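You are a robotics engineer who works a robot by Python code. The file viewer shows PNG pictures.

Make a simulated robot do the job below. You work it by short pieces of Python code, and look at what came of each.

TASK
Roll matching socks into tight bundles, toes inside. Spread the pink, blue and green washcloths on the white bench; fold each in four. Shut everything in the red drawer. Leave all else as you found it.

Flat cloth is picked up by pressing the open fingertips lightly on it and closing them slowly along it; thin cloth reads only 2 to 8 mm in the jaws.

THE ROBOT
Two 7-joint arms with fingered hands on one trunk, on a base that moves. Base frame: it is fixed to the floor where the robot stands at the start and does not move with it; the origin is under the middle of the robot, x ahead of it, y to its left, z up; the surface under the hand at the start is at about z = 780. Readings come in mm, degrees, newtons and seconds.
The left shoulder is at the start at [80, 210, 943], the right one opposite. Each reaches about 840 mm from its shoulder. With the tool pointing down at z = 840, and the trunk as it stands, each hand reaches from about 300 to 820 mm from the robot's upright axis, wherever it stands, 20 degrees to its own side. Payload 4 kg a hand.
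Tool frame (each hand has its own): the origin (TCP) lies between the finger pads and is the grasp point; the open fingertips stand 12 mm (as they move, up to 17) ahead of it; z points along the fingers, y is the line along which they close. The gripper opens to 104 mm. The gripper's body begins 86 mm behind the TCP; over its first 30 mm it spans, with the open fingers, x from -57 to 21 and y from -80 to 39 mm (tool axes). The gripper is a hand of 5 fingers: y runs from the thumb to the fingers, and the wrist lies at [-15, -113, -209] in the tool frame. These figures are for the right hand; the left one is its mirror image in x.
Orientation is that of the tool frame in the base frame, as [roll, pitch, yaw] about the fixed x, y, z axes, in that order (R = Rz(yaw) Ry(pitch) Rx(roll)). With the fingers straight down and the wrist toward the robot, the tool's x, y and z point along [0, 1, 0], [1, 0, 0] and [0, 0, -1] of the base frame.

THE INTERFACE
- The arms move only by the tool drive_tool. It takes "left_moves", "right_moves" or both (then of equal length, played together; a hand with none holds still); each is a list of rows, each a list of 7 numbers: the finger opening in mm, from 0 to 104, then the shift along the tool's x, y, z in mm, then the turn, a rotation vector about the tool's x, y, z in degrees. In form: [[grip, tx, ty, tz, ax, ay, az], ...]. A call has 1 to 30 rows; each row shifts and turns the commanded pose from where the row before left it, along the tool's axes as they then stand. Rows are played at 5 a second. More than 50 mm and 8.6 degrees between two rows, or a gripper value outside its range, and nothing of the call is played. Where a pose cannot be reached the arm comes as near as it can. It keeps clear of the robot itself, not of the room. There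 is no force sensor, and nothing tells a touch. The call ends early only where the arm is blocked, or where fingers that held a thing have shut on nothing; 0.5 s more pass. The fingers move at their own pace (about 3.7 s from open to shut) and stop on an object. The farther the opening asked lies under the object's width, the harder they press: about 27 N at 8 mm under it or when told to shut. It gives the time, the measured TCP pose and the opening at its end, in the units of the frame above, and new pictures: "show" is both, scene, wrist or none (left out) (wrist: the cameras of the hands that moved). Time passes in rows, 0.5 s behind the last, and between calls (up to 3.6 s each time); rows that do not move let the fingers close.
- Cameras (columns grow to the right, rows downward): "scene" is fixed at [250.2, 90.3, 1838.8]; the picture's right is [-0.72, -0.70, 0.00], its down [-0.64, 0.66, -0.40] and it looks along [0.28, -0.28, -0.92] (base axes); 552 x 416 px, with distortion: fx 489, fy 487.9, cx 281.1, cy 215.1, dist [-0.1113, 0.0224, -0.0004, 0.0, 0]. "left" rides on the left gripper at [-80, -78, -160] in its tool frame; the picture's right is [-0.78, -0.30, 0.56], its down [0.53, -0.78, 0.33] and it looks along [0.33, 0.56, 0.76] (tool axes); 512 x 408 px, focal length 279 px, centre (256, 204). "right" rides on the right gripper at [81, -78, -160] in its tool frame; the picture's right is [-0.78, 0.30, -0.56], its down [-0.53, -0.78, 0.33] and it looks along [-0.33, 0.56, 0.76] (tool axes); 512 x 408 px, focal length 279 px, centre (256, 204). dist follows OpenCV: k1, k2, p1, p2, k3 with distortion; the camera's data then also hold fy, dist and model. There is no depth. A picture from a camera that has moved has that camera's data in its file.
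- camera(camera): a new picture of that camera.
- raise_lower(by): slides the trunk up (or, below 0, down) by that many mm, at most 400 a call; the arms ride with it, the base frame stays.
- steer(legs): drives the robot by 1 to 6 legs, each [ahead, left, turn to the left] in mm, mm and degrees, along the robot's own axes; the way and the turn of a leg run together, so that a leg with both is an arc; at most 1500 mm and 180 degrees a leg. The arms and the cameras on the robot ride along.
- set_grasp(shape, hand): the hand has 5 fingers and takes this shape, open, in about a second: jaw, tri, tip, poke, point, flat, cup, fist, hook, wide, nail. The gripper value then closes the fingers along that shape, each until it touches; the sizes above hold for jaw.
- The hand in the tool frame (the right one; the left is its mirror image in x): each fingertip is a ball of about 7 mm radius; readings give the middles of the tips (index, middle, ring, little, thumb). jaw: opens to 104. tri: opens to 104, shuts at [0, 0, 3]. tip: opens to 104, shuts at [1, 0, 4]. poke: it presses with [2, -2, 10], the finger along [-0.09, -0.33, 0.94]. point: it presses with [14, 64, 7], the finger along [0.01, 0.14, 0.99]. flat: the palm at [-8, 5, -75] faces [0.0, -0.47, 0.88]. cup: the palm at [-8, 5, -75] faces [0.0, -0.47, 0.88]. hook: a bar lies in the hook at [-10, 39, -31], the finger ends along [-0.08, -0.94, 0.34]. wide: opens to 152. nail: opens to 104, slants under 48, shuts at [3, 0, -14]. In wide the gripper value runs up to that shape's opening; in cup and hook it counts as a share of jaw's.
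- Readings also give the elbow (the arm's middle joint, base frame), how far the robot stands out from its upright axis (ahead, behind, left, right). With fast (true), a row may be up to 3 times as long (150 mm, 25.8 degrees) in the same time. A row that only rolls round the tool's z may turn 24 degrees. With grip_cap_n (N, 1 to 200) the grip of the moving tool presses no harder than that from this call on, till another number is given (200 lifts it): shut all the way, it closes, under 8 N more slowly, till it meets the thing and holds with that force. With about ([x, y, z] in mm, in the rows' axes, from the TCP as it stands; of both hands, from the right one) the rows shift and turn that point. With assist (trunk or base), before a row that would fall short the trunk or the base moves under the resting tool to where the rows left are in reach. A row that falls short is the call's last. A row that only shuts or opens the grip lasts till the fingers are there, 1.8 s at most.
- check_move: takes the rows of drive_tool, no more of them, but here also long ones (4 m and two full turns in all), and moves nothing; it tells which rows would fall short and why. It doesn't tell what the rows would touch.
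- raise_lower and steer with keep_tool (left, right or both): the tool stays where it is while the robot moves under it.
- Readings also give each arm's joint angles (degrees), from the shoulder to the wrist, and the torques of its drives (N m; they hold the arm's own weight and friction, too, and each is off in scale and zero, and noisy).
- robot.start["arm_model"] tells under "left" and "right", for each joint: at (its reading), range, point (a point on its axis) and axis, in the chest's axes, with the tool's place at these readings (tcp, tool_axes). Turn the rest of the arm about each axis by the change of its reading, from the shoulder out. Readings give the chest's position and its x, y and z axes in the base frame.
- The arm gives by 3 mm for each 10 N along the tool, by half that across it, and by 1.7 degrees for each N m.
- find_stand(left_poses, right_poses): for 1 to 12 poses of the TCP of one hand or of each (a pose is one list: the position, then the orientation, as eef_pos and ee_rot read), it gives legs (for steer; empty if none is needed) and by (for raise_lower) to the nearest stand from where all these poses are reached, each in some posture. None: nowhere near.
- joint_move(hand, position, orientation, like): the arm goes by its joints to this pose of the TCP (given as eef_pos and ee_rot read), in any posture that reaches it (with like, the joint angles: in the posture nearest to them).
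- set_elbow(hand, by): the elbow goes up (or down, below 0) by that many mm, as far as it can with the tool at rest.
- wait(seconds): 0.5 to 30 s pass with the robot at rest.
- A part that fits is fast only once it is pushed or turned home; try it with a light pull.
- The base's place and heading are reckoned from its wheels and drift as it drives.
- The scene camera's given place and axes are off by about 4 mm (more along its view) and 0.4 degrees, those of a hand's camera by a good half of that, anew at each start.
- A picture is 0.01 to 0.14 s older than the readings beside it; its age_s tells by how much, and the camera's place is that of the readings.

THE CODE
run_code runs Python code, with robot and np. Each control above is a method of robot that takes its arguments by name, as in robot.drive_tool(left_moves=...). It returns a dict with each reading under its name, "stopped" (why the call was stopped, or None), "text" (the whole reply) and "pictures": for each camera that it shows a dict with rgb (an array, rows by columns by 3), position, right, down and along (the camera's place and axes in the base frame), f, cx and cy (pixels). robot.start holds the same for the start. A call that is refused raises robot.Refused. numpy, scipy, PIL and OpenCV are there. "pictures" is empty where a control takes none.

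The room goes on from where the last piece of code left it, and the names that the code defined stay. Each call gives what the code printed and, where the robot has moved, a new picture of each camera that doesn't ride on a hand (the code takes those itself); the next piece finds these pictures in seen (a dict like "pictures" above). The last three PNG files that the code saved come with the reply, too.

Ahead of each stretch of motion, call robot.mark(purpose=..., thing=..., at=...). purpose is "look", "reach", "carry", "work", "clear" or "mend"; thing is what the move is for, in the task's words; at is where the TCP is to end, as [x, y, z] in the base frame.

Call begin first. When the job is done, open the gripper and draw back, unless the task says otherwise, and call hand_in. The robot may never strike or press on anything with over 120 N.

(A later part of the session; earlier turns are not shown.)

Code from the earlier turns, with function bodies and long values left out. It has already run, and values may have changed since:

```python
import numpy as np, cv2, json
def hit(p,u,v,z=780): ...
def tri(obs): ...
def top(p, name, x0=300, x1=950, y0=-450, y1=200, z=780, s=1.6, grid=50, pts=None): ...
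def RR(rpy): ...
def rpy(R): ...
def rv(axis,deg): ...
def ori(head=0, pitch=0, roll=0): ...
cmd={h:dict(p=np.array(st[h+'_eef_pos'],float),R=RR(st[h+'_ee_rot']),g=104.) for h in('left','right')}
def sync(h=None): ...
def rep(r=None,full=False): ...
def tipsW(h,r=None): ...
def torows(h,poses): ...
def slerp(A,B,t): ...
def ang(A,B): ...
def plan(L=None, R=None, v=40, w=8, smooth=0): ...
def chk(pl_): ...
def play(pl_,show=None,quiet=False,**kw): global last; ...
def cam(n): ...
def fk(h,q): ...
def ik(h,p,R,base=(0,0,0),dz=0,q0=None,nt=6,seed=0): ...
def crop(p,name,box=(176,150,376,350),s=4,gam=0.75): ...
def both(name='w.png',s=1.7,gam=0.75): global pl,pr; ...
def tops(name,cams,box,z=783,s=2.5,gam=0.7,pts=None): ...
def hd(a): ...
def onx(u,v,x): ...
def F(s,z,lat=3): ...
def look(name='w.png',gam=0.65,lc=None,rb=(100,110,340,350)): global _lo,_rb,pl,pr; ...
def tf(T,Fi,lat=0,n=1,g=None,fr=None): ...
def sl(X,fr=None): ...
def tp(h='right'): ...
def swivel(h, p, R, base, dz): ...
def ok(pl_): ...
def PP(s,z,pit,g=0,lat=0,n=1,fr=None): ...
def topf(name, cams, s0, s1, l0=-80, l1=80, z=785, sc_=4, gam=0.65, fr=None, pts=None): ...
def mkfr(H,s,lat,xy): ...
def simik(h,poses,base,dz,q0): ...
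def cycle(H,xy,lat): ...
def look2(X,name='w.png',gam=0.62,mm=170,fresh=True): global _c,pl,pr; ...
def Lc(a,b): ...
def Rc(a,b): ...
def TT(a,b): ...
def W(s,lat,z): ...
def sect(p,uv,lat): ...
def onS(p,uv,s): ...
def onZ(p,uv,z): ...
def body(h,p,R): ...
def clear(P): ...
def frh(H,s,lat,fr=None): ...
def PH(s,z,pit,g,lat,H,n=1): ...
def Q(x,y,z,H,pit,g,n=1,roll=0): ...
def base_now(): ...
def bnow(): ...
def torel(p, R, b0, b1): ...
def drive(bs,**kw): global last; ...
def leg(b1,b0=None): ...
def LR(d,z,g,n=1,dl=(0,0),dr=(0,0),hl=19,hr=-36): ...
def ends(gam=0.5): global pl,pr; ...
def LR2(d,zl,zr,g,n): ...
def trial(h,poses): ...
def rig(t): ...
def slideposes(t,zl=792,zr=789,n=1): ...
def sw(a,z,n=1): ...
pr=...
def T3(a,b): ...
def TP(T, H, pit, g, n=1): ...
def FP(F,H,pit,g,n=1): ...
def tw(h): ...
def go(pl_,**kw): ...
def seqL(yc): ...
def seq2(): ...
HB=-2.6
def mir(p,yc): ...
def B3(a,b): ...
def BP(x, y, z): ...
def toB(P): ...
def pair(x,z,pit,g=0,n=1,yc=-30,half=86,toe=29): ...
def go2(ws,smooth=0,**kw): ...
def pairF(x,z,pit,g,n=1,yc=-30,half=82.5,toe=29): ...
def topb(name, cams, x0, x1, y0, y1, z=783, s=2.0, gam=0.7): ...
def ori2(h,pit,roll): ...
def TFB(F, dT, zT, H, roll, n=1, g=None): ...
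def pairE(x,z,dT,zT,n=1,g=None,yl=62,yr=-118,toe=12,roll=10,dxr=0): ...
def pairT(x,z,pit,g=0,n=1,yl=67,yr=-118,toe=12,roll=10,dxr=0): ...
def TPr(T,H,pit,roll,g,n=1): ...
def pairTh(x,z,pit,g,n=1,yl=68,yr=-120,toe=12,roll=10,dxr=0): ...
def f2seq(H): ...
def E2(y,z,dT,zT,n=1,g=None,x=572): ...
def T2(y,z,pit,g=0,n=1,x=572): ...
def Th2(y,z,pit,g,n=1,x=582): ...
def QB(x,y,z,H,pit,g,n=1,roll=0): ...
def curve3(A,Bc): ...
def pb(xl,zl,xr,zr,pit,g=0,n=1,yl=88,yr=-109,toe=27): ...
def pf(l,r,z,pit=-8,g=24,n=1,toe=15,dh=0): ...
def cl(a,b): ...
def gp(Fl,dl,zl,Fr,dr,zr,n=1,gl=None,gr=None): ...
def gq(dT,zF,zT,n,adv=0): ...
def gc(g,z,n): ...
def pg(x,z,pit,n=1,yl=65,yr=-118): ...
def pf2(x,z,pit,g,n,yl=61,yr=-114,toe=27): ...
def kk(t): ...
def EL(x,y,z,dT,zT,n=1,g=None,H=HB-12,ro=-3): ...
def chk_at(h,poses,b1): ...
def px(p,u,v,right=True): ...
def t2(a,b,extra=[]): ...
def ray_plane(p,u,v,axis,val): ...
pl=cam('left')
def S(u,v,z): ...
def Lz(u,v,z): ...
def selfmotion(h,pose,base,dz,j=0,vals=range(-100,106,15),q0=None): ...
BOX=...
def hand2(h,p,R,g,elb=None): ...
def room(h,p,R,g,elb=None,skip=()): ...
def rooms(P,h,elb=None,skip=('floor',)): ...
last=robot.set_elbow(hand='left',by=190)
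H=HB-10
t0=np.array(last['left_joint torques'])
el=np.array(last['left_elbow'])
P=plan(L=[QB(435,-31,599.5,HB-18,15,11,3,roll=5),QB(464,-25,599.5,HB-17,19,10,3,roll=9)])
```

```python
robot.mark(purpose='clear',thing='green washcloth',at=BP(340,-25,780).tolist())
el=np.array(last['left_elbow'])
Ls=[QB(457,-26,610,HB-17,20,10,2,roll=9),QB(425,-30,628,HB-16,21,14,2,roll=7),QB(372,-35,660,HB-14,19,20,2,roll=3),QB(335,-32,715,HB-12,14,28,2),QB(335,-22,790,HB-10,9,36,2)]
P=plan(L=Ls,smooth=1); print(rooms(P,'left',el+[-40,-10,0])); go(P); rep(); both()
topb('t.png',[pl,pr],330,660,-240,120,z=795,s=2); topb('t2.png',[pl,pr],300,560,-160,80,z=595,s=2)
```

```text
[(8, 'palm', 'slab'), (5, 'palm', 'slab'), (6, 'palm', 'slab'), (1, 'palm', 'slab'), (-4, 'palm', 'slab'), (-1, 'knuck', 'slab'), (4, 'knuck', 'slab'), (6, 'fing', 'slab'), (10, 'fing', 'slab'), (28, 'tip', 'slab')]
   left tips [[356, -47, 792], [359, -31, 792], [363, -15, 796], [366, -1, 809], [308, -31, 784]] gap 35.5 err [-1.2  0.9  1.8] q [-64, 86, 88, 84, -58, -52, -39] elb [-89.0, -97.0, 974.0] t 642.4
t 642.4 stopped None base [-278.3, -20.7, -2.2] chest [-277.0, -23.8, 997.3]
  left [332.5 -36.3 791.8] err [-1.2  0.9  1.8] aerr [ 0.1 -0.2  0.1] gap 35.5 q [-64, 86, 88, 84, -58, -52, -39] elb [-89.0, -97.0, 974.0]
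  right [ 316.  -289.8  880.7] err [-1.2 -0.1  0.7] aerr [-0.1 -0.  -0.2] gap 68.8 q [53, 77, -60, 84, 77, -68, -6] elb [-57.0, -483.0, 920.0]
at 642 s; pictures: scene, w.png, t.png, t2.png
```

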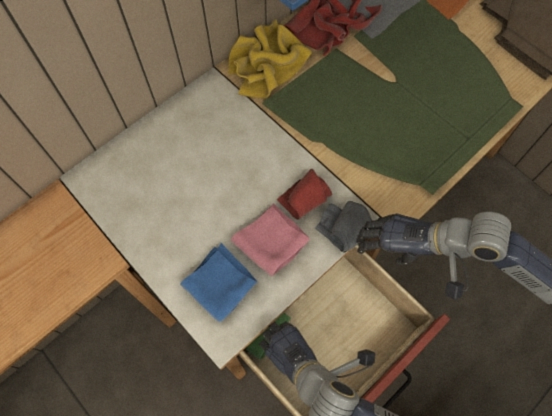

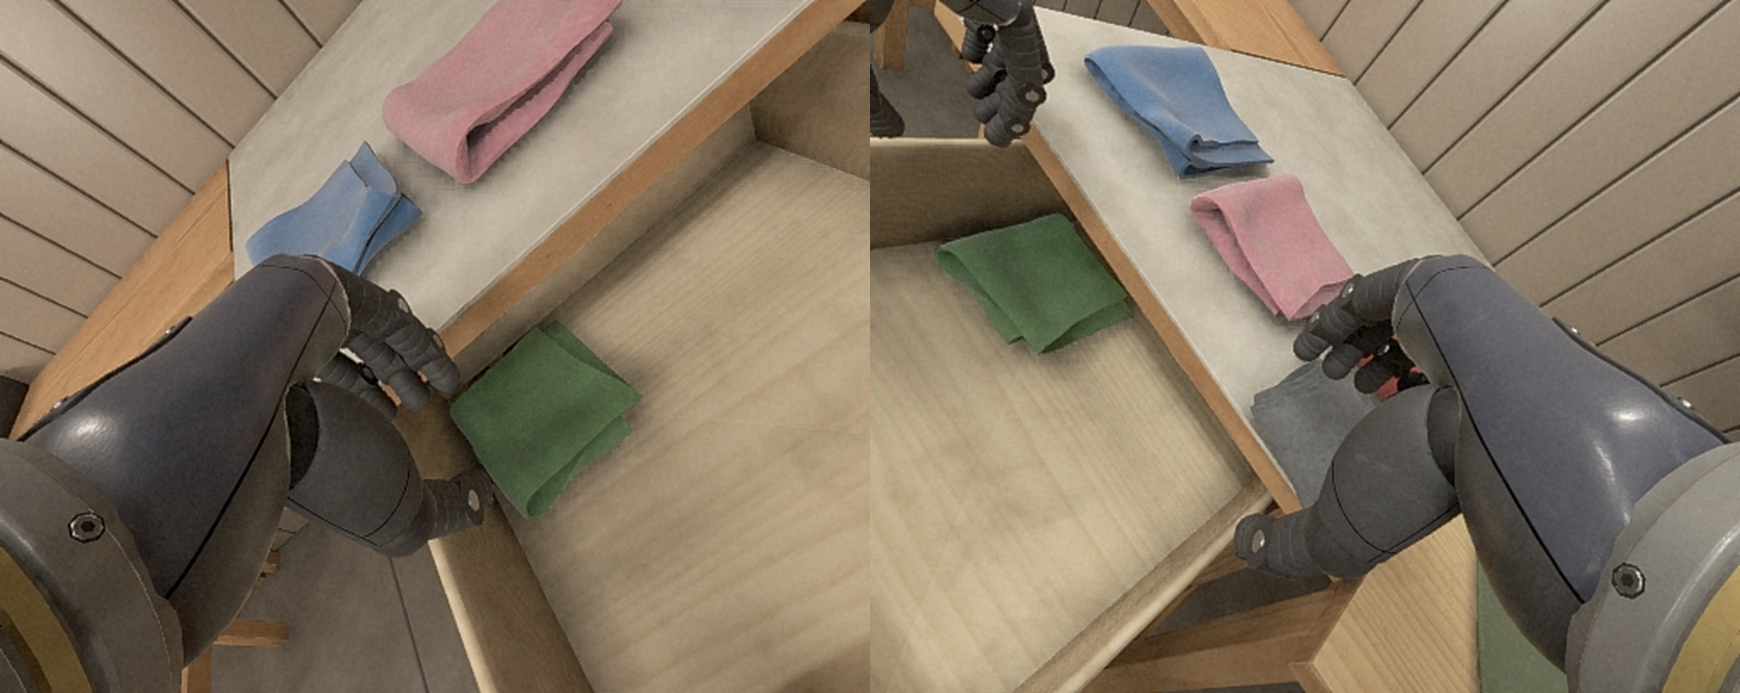

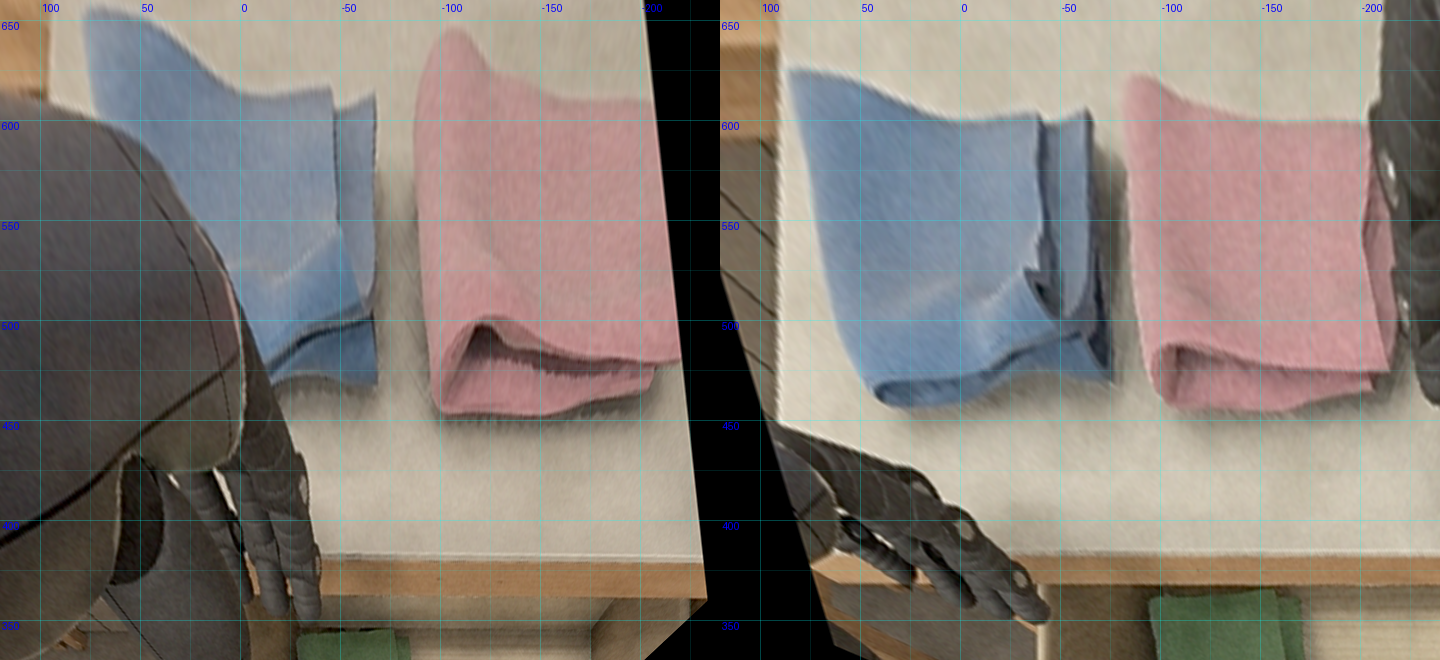

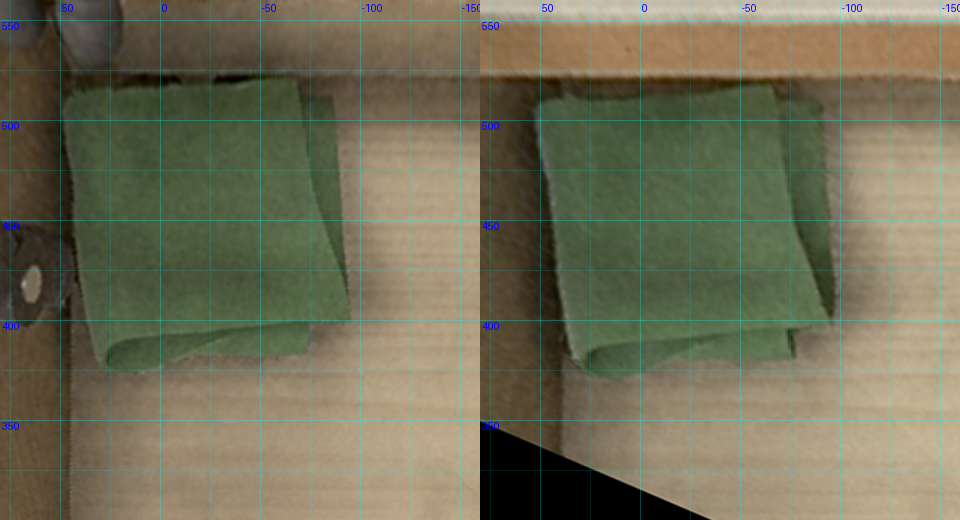

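```python
def safe(P,h,el,m=3,skip=('floor',)):
    r=rooms(P,h,el,skip); print('room',min(r)); assert min(r)[0]>=m,r
robot.mark(purpose='reach',thing='blue washcloth',at=BP(395,-2,785).tolist())
el=np.array(last['left_elbow'])
Ls=[QB(390,-12,838,HB-9,8,44,2,roll=-2),EL(505,-6,836,62,828,3,H=HB-7),EL(516,-6,818,62,808,1,H=HB-7),EL(516,-6,800,62,795,2,H=HB-7)]
P=plan(L=Ls,smooth=1); print(clear(P)); safe(P,'left',el); go(P); both('g.png')
Ls=[EL(440,-5,800,62,795,5),EL(415,-5,800,60,776,3),EL(409,-5,800,42,763,3),EL(407,-5,800,23,766,3)]
P=plan(L=Ls); safe(P,'left',el+[0,0,-130],m=1); go(P); rep(); both()
topb('t.png',[pr,cam('scene')],330,660,-240,120,z=795,s=2)
print([np.round(toB(t)) for t in tipsW('left')])
```

```text
[151, 162, 162, 160, 159, 158, 157, 156]
room (8, 'thumb', 'slab')
   left tips [[513, -35, 803], [516, -19, 801], [519, -2, 805], [522, 12, 815], [453, -19, 797]] gap 48.0 err [-1.4  0.3  2.1] q [-30, 88, 83, 32, -71, -50, -12] elb [52.0, 9.0, 985.0] t 645.2
room (5, 'thumb', 'slab')
   left tips [[402, -29, 802], [408, -12, 802], [409, 4, 802], [403, 22, 808], [383, -16, 771]] gap 27.6 err [-2.4  0.6  2. ] q [-64, 47, 84, 83, 53, -32, -97] elb [-121.0, -22.0, 791.0] t 648.5
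t 648.5 stopped None base [-278.3, -20.7, -2.2] chest [-277.2, -23.6, 997.9]
  left [390.5 -19.2 787.1] err [-2.4  0.6  2. ] aerr [ 0.   0.  -0.1] gap 27.6 q [-64, 47, 84, 83, 53, -32, -97] elb [-121.0, -22.0, 791.0]
  right [ 315.9 -290.   880.7] err [-1.3 -0.3  0.7] aerr [-0.1 -0.  -0.2] gap 68.8 q [53, 77, -60, 84, 77, -68, -6] elb [-58.0, -484.0, 922.0]
[array([403., -10., 802.]), array([408.,   6., 802.]), array([408.,  23., 802.]), array([402.,  41., 808.]), array([384.,   1., 771.])]
at 649 s; pictures: scene, g.png, w.png, t.png
```

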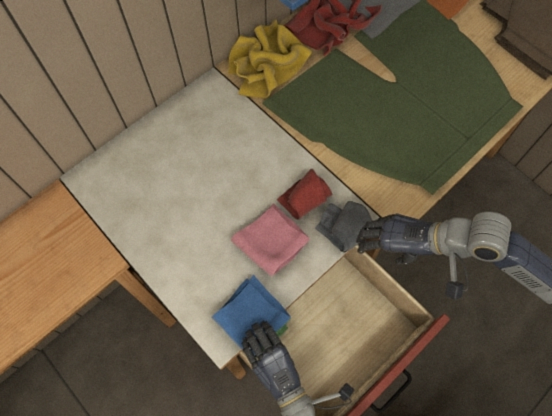

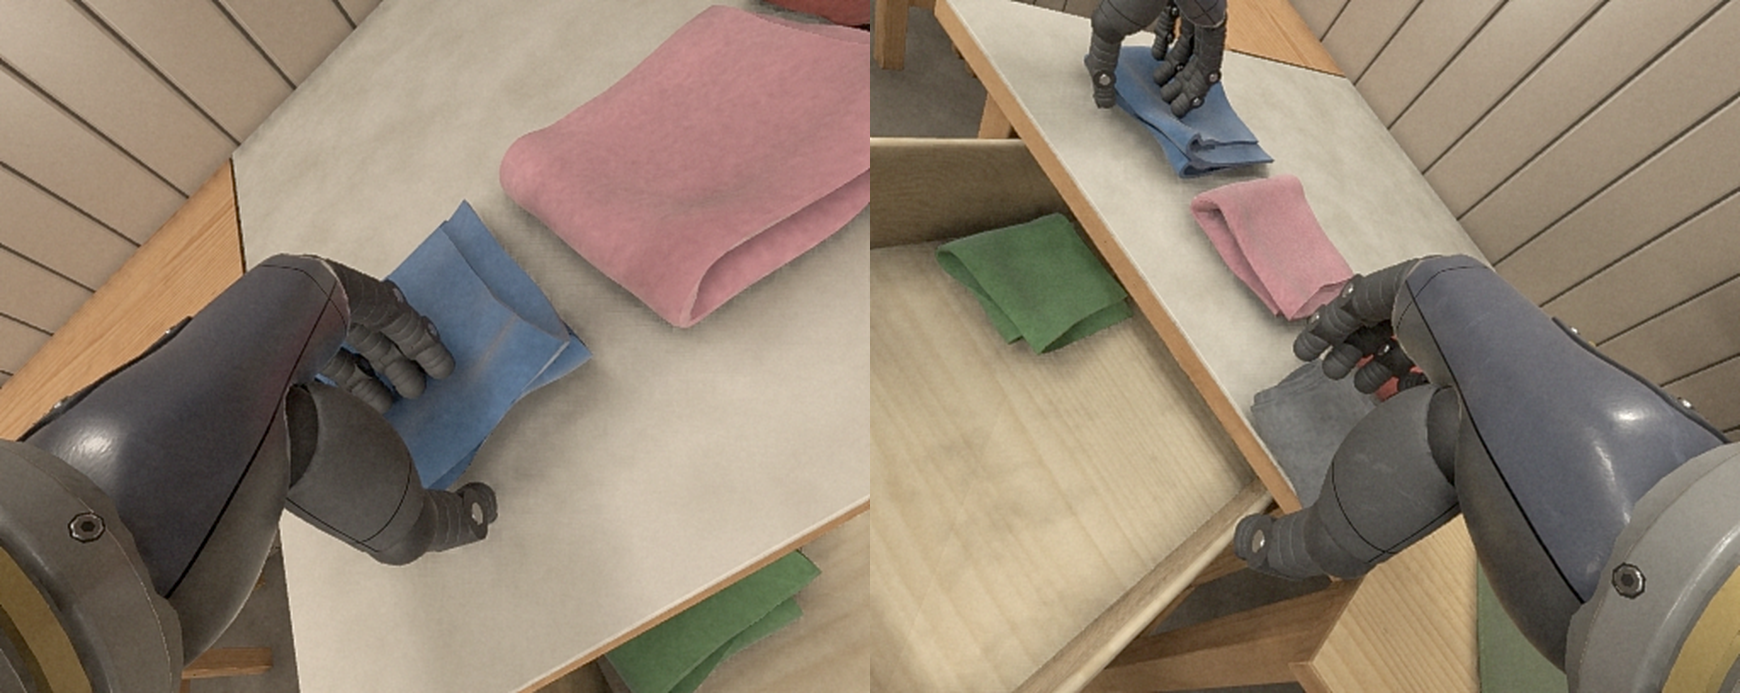

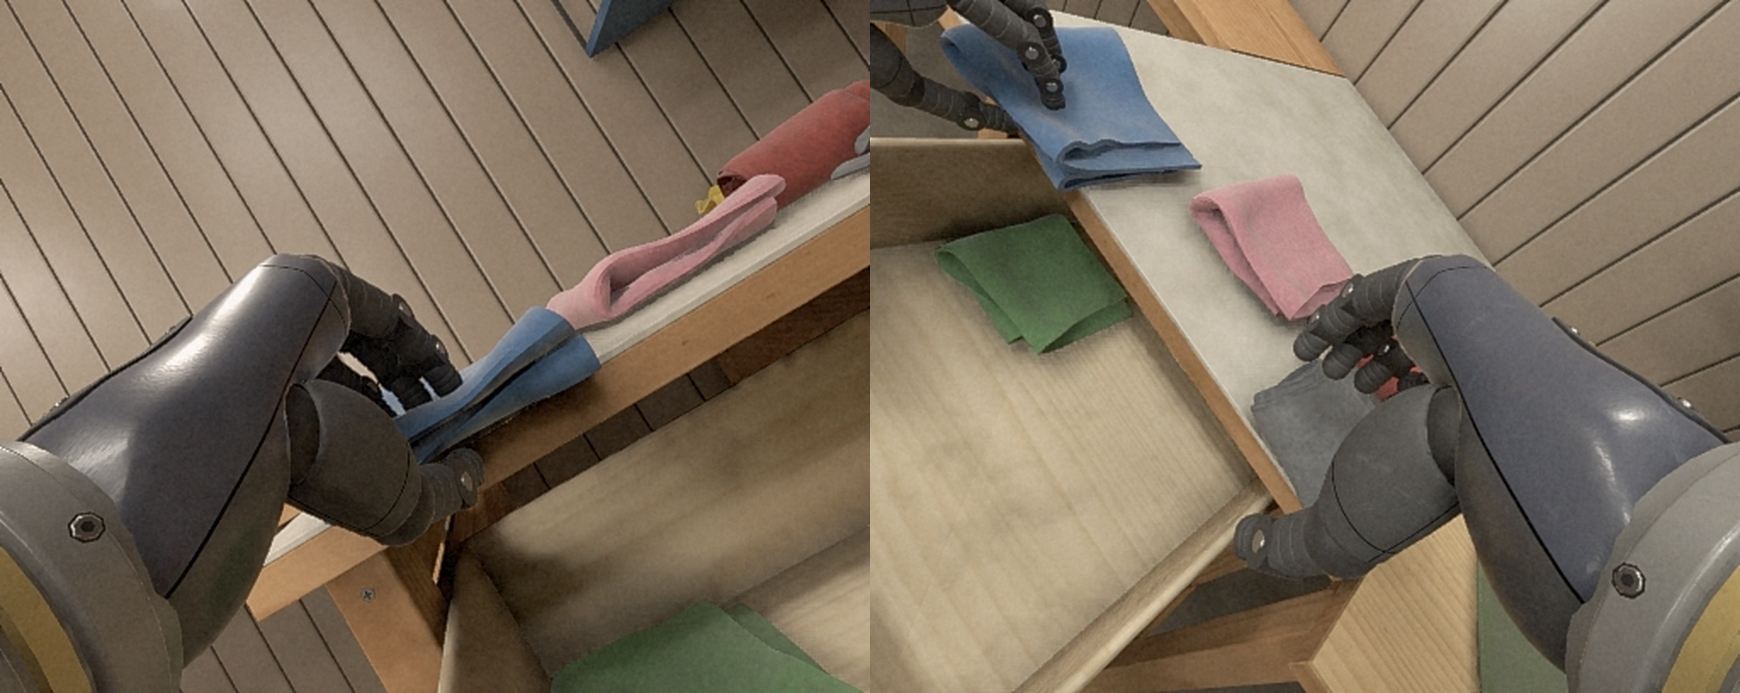

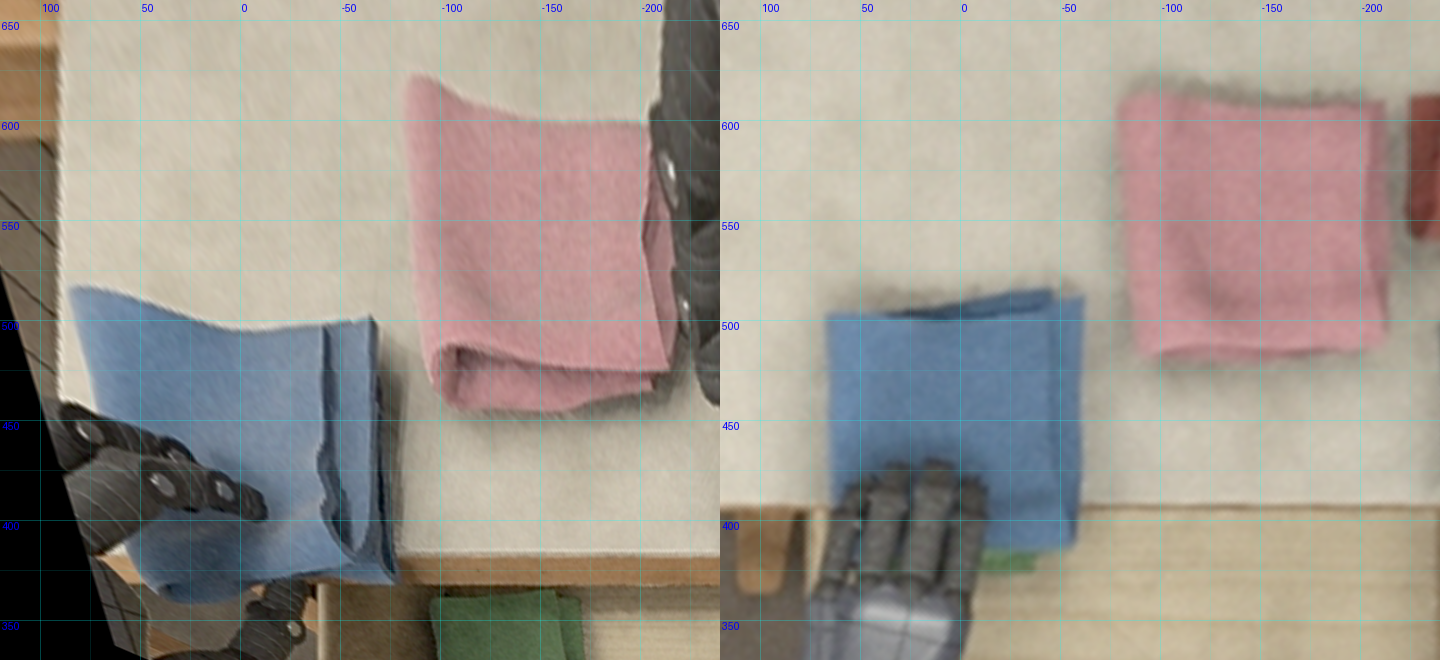

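```python
go(plan(L=[EL(407,-5,800,22.5,777,2)]))
c=toB(cmd['left']['p']); print(c)
go(plan(L=[(BP(c[0]+1,c[1],795),ori(HB-12,42,-3),0,4),(None,None,0,2)])); print(last['left_finger_gap'])
robot.mark(purpose='carry',thing='blue washcloth',at=BP(332,-45,815).tolist())
Ls=[(BP(c[0]+3,c[1],818),ori(HB-12,38,-3),0,2),(BP(385,-12,862),ori(HB-12,28,-1),0,3),QB(345,-35,860,HB-12,18,0,2),QB(332,-45,815,HB-12,14,0,3)]
P=plan(L=Ls,smooth=1); print(clear(P)); go(P); rep(full=True); both()
```

```text
left tips [[402, -28, 801], [407, -12, 803], [408, 4, 801], [405, 22, 810], [385, -18, 785]] gap 19.2 err [-2.3  0.9  1.9] q [-63, 58, 88, 86, 24, -38, -82] elb [-102.0, -55.0, 840.0] t 649.7
[394.  -2. 791.]
   left tips [[402, -29, 804], [410, -12, 804], [409, 4, 802], [407, 22, 813], [386, -19, 789]] gap 16.6 err [-2.1  0.7  1.8] q [-62, 65, 89, 87, 10, -41, -76] elb [-90.0, -68.0, 871.0] t 651.4
16.6
[213, 203, 189, 174, 160, 144, 129, 125, 124, 125]
   left tips [[340, -69, 816], [343, -52, 816], [343, -35, 819], [346, -20, 832], [317, -59, 813]] gap 11.5 err [-1.3  0.1  2.1] q [-68, 91, 92, 86, -58, -46, -45] elb [-109.0, -105.0, 1007.0] t 654.6
t 654.6 stopped None base [-278.3, -20.7, -2.2] chest [-277.0, -23.9, 1001.9]
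  left [328.3 -59.9 817.1] err [-1.3  0.1  2.1] aerr [0.  0.1 0.2] gap 11.5 q [-68, 91, 92, 86, -58, -46, -45] elb [-109.0, -105.0, 1007.0]
    tips [[-6.3, 12.5, 4.4], [11.1, 11.3, 3.8], [28.1, 8.1, 0.1], [42.7, 10.2, -12.5], [-1.6, -11.4, 1.2]] tau [-0.06, 13.84, -5.93, 0.13, 0.43, 0.78, 0.01]
  right [ 316.  -289.8  880.6] err [-1.2 -0.1  0.6] aerr [-0.1 -0.  -0.2] gap 68.8 q [53, 77, -61, 84, 77, -68, -6] elb [-59.0, -484.0, 924.0]
    tips [[6.3, 41.9, 4.1], [-11.1, 41.6, 3.8], [-28.0, 43.5, -0.4], [-43.3, 44.0, -12.6], [0.3, -42.3, 2.9]] tau [0.04, 12.17, 6.63, 1.45, 0.09, 0.72, 0.08]
at 655 s; pictures: scene, w.png
```

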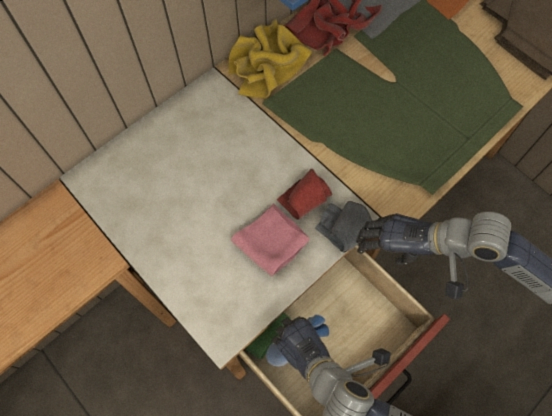

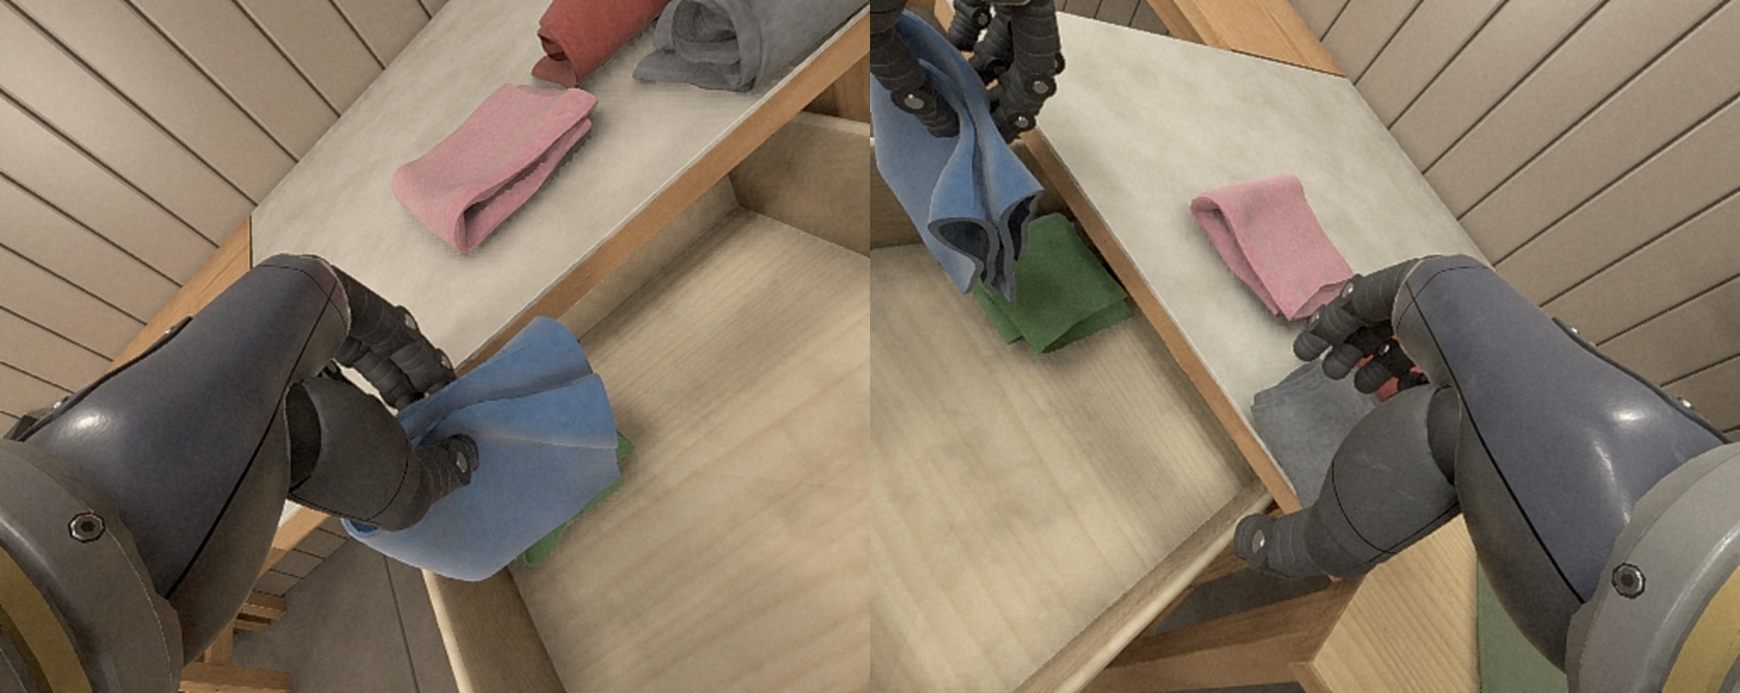

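```python
rep(full=True)
ps=cam('scene')
crop(ps,None,(0,0,552,416),2.5,0.8).save('s.png')
both()
import linecache
ks=sorted([k for k in linecache.cache if 'code' in k and len(k)<14],key=lambda k:int(''.join(c for c in k if c.isdigit()) or 0))
print(ks[-25:])
```

```text
t 654.6 stopped None base [-278.3, -20.7, -2.2] chest [-277.0, -23.9, 1001.9]
  left [328.3 -59.9 817.1] err [-1.3  0.1  2.1] aerr [0.  0.1 0.2] gap 11.5 q [-68, 91, 92, 86, -58, -46, -45] elb [-109.0, -105.0, 1007.0]
    tips [[-6.3, 12.5, 4.4], [11.1, 11.3, 3.8], [28.1, 8.1, 0.1], [42.7, 10.2, -12.5], [-1.6, -11.4, 1.2]] tau [-0.06, 13.84, -5.93, 0.13, 0.43, 0.78, 0.01]
  right [ 316.  -289.8  880.6] err [-1.2 -0.1  0.6] aerr [-0.1 -0.  -0.2] gap 68.8 q [53, 77, -61, 84, 77, -68, -6] elb [-59.0, -484.0, 924.0]
    tips [[6.3, 41.9, 4.1], [-11.1, 41.6, 3.8], [-28.0, 43.5, -0.4], [-43.3, 44.0, -12.6], [0.3, -42.3, 2.9]] tau [0.04, 12.17, 6.63, 1.45, 0.09, 0.72, 0.08]
['code233', 'code234', 'code235', 'code236', 'code237', 'code238', 'code239', 'code240', 'code241', 'code242', 'code243', 'code244', 'code245', 'code246', 'code247', 'code248', 'code249', 'code250', 'code251', 'code252', 'code253', 'code254', 'code255', 'code256', 'code257']
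at 657 s; pictures: s.png, w.png
```

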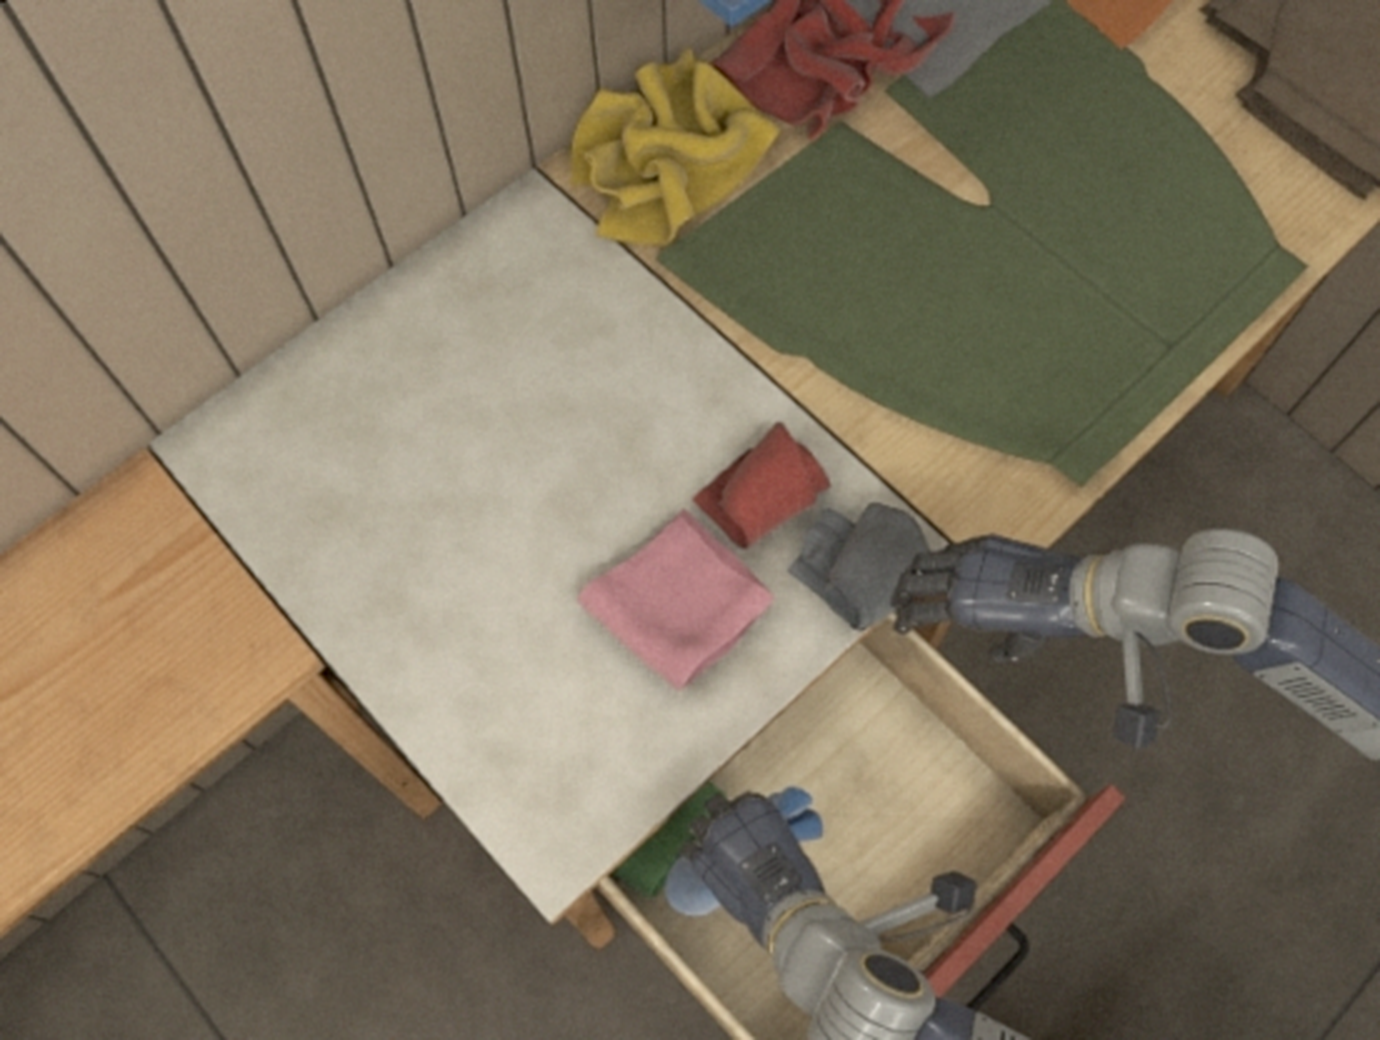

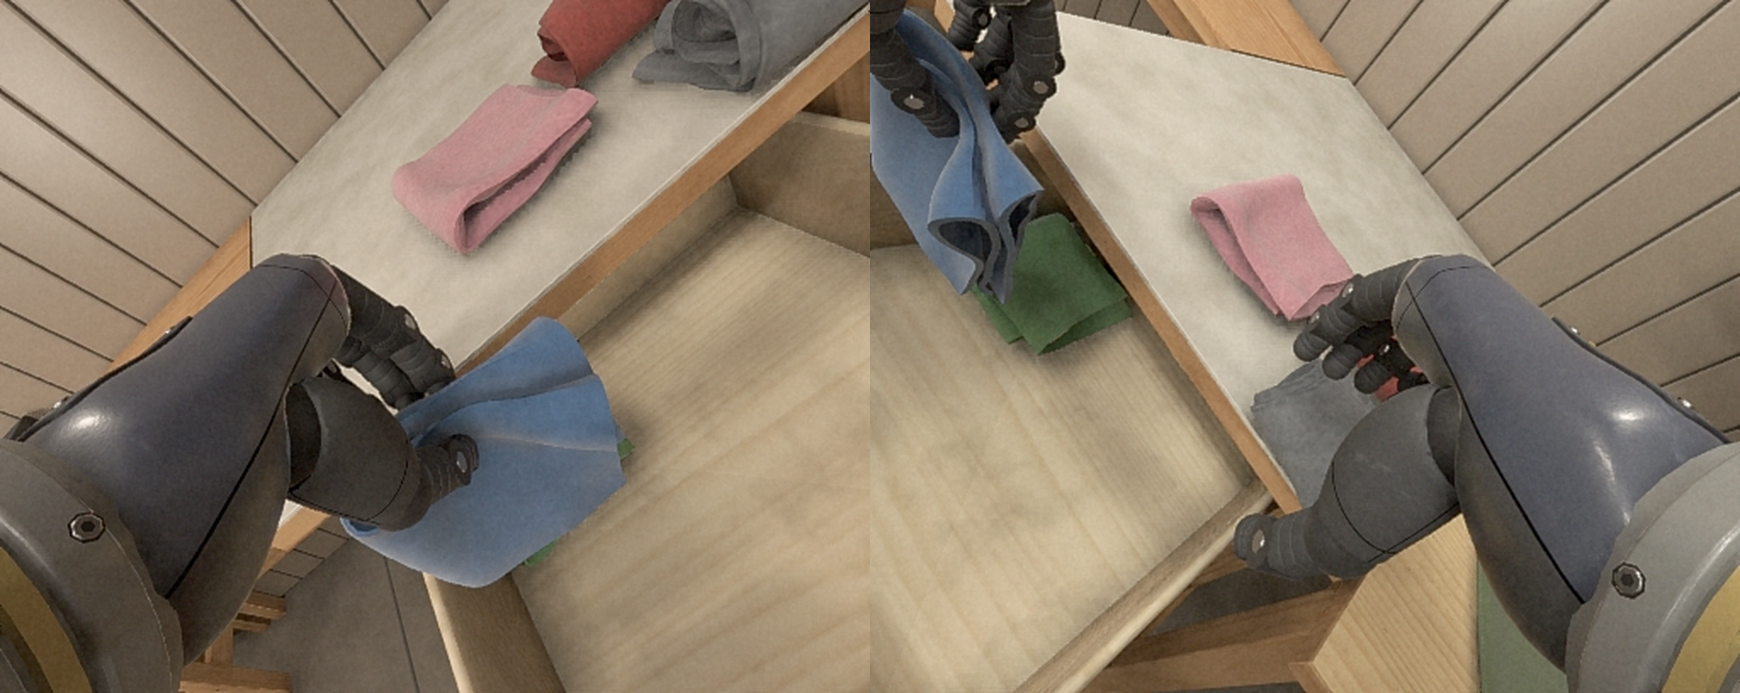

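```python
robot.mark(purpose='carry',thing='blue washcloth',at=BP(265,-32,621).tolist())
el=np.array(last['left_elbow']); H=HB-12
Ls=[QB(334,-48,755,H,15,0),QB(347,-52,712,H,22,0),QB(360,-54,692,H,26,0,2)]
P=plan(L=Ls,v=30,smooth=1); safe(P,'left',el+[0,0,-100],m=0); go(P); rep(); both()
```

```text
room (12, 'fing', 'slab')
   left tips [[367, -79, 697], [373, -63, 696], [370, -45, 698], [371, -30, 710], [348, -69, 688]] gap 11.4 err [-1.   0.2  2.2] q [-68, 66, 95, 79, -16, -30, -58] elb [-118.0, -80.0, 872.0] t 658.7
t 658.7 stopped None base [-278.3, -20.7, -2.2] chest [-276.9, -23.7, 994.5]
  left [356.2 -70.1 694.2] err [-1.   0.2  2.2] aerr [-0.2  0.1 -0.1] gap 11.4 q [-68, 66, 95, 79, -16, -30, -58] elb [-118.0, -80.0, 872.0]
  right [ 316.  -289.7  880.6] err [-1.2 -0.   0.6] aerr [-0.1 -0.  -0.2] gap 68.8 q [53, 78, -60, 84, 78, -68, -6] elb [-57.0, -484.0, 921.0]
at 659 s; pictures: scene, w.png
```

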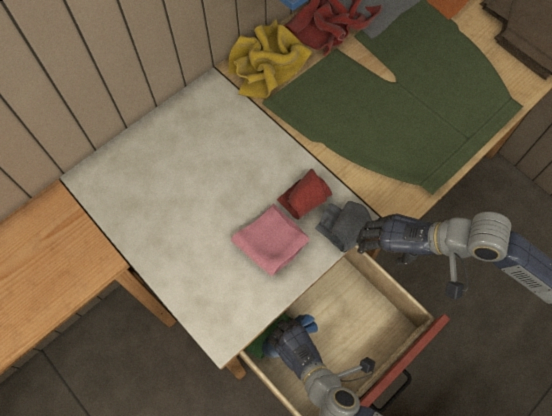

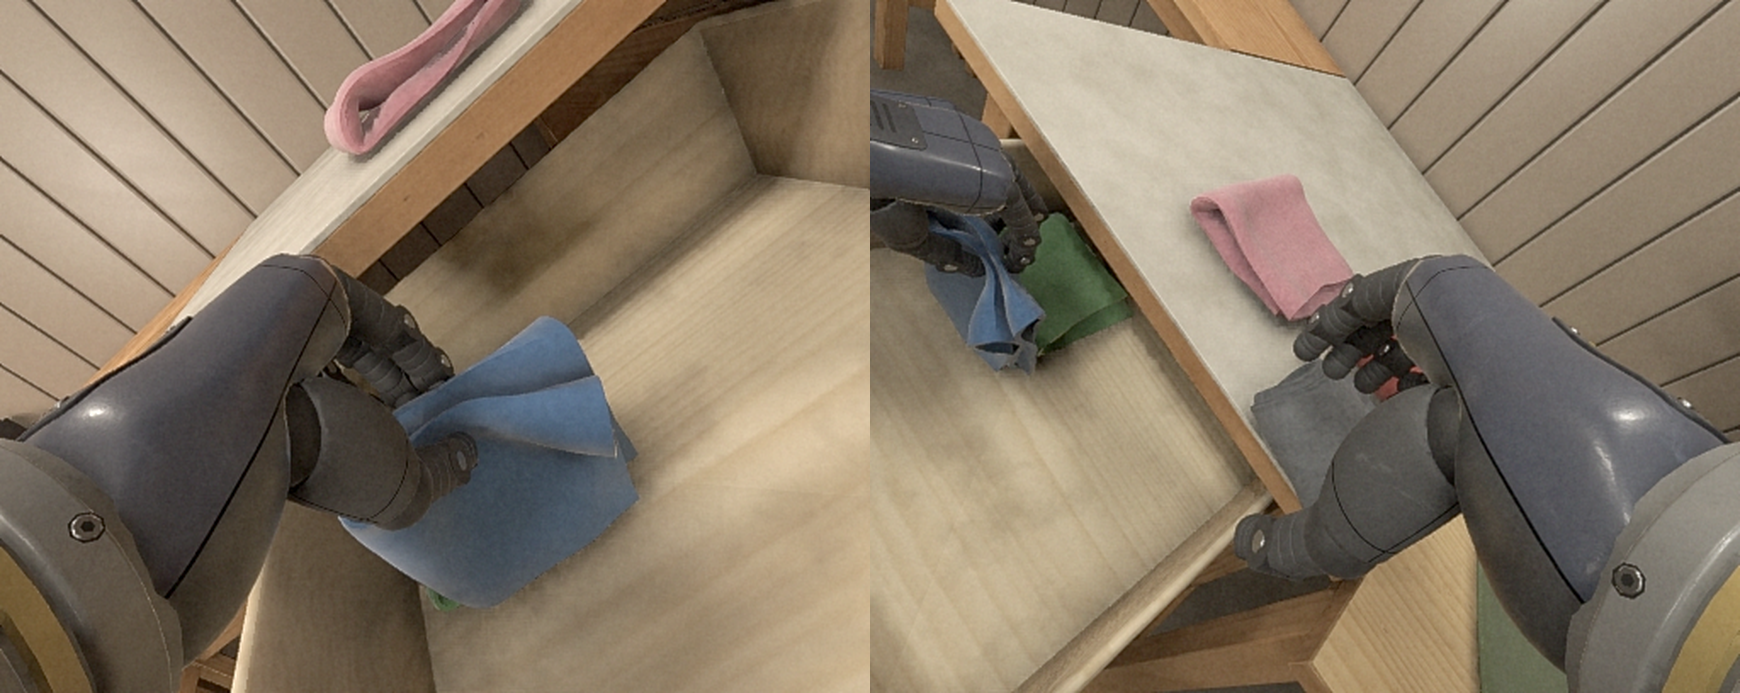

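```python
look2(BP(350,-70,620),mm=260,gam=0.65)
H=HB-12
L2=[QB(343,-49,679,H,22,0),QB(311,-42,662,H,14,0),QB(281,-36,641,H,6,0),QB(265,-32,621,H,0,0)]
P=plan(L=L2,v=16); print(ok(P),rooms(P,'left',np.array(last['left_elbow'])+[-60,0,-40]))
```

```text
True [(17, 'knuck', 'slab'), (23, 'knuck', 'slab'), (31, 'knuck', 'slab'), (34, 'cam', 'panel'), (31, 'cam', 'panel'), (27, 'cam', 'panel'), (23, 'cam', 'panel'), (20, 'cam', 'panel'), (15, 'cam', 'panel'), (11, 'cam', 'panel')]
at 659 s; pictures: scene, w.png
```

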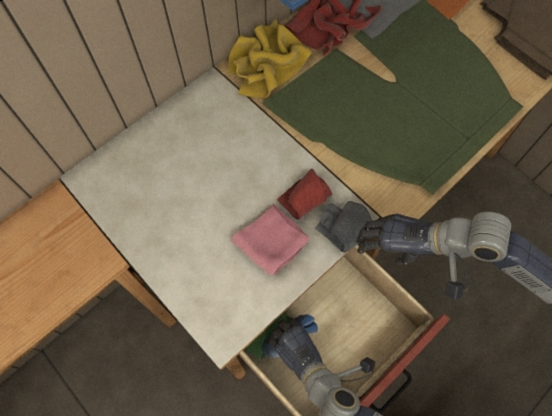

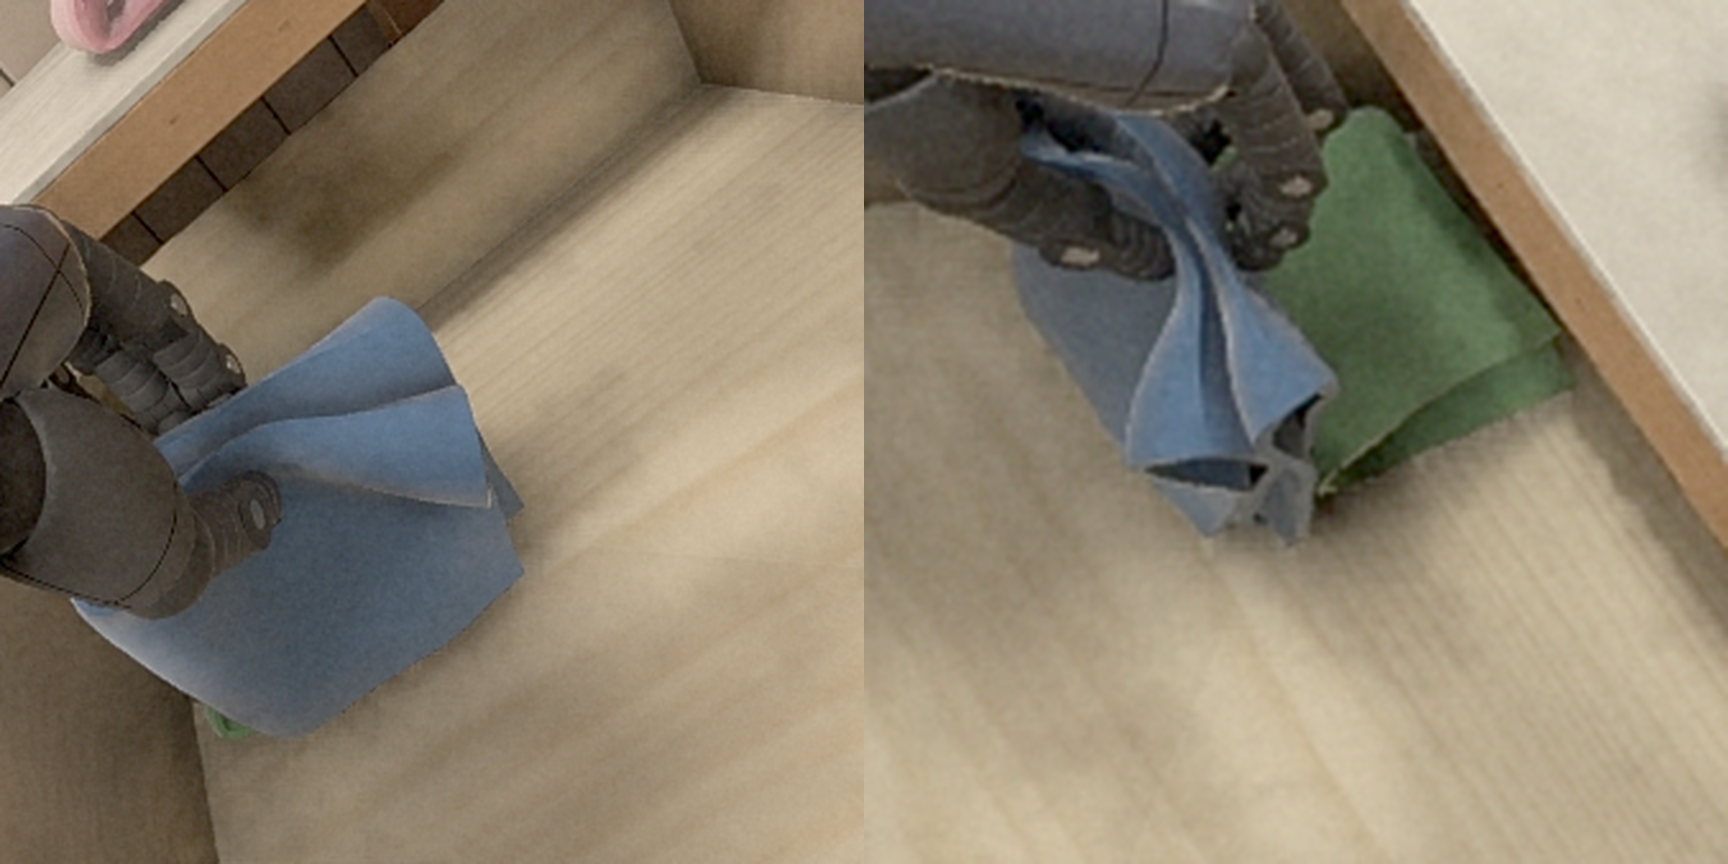

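```python
T3((523,572),(1208,540)); T3((523,508),(1293,540)); T3((487,505),(1145,470))
```

```text
at 659 s; pictures: none, as the robot has not moved
```

```python
for a,b in(((523,572),(1208,540)),((523,508),(1293,540)),((487,505),(1145,470))):
    X,e=T3(a,b); print(np.round(toB(X)),e)
```

```text
[363. -96. 589.] 1.1
[ 382. -109.  592.] 0.9
[ 330. -101.  663.] 0.5
at 659 s; pictures: none, as the robot has not moved
```

```python
L2=[QB(343,-50,684,H,22,0),QB(312,-43,664,H,14,0),QB(282,-37,642,H,6,0),QB(266,-33,621,H,0,0)]
P=plan(L=L2,v=16); safe(P,'left',np.array(last['left_elbow'])+[-60,0,-40]); go(P); rep(); both()
topb('t.png',[pl,pr,cam('scene')],160,460,-160,80,z=592,s=2)
```

```text
room (12, 'cam', 'panel')
   left tips [[273, -54, 620], [277, -37, 620], [278, -20, 623], [284, -6, 635], [253, -44, 621]] gap 11.0 err [-1.1 -0.2  2.1] q [-69, 76, 108, 83, -50, -42, -47] elb [-114.0, -98.0, 927.0] t 661.8
t 661.8 stopped None base [-278.3, -20.7, -2.2] chest [-277.1, -23.8, 994.0]
  left [263.1 -45.2 623.1] err [-1.1 -0.2  2.1] aerr [-0.2  0.1  0.1] gap 11.0 q [-69, 76, 108, 83, -50, -42, -47] elb [-114.0, -98.0, 927.0]
  right [ 316.  -289.8  880.7] err [-1.2 -0.1  0.7] aerr [-0.1 -0.  -0.2] gap 68.8 q [53, 78, -60, 84, 78, -68, -6] elb [-57.0, -484.0, 921.0]
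at 662 s; pictures: scene, w.png, t.png
```

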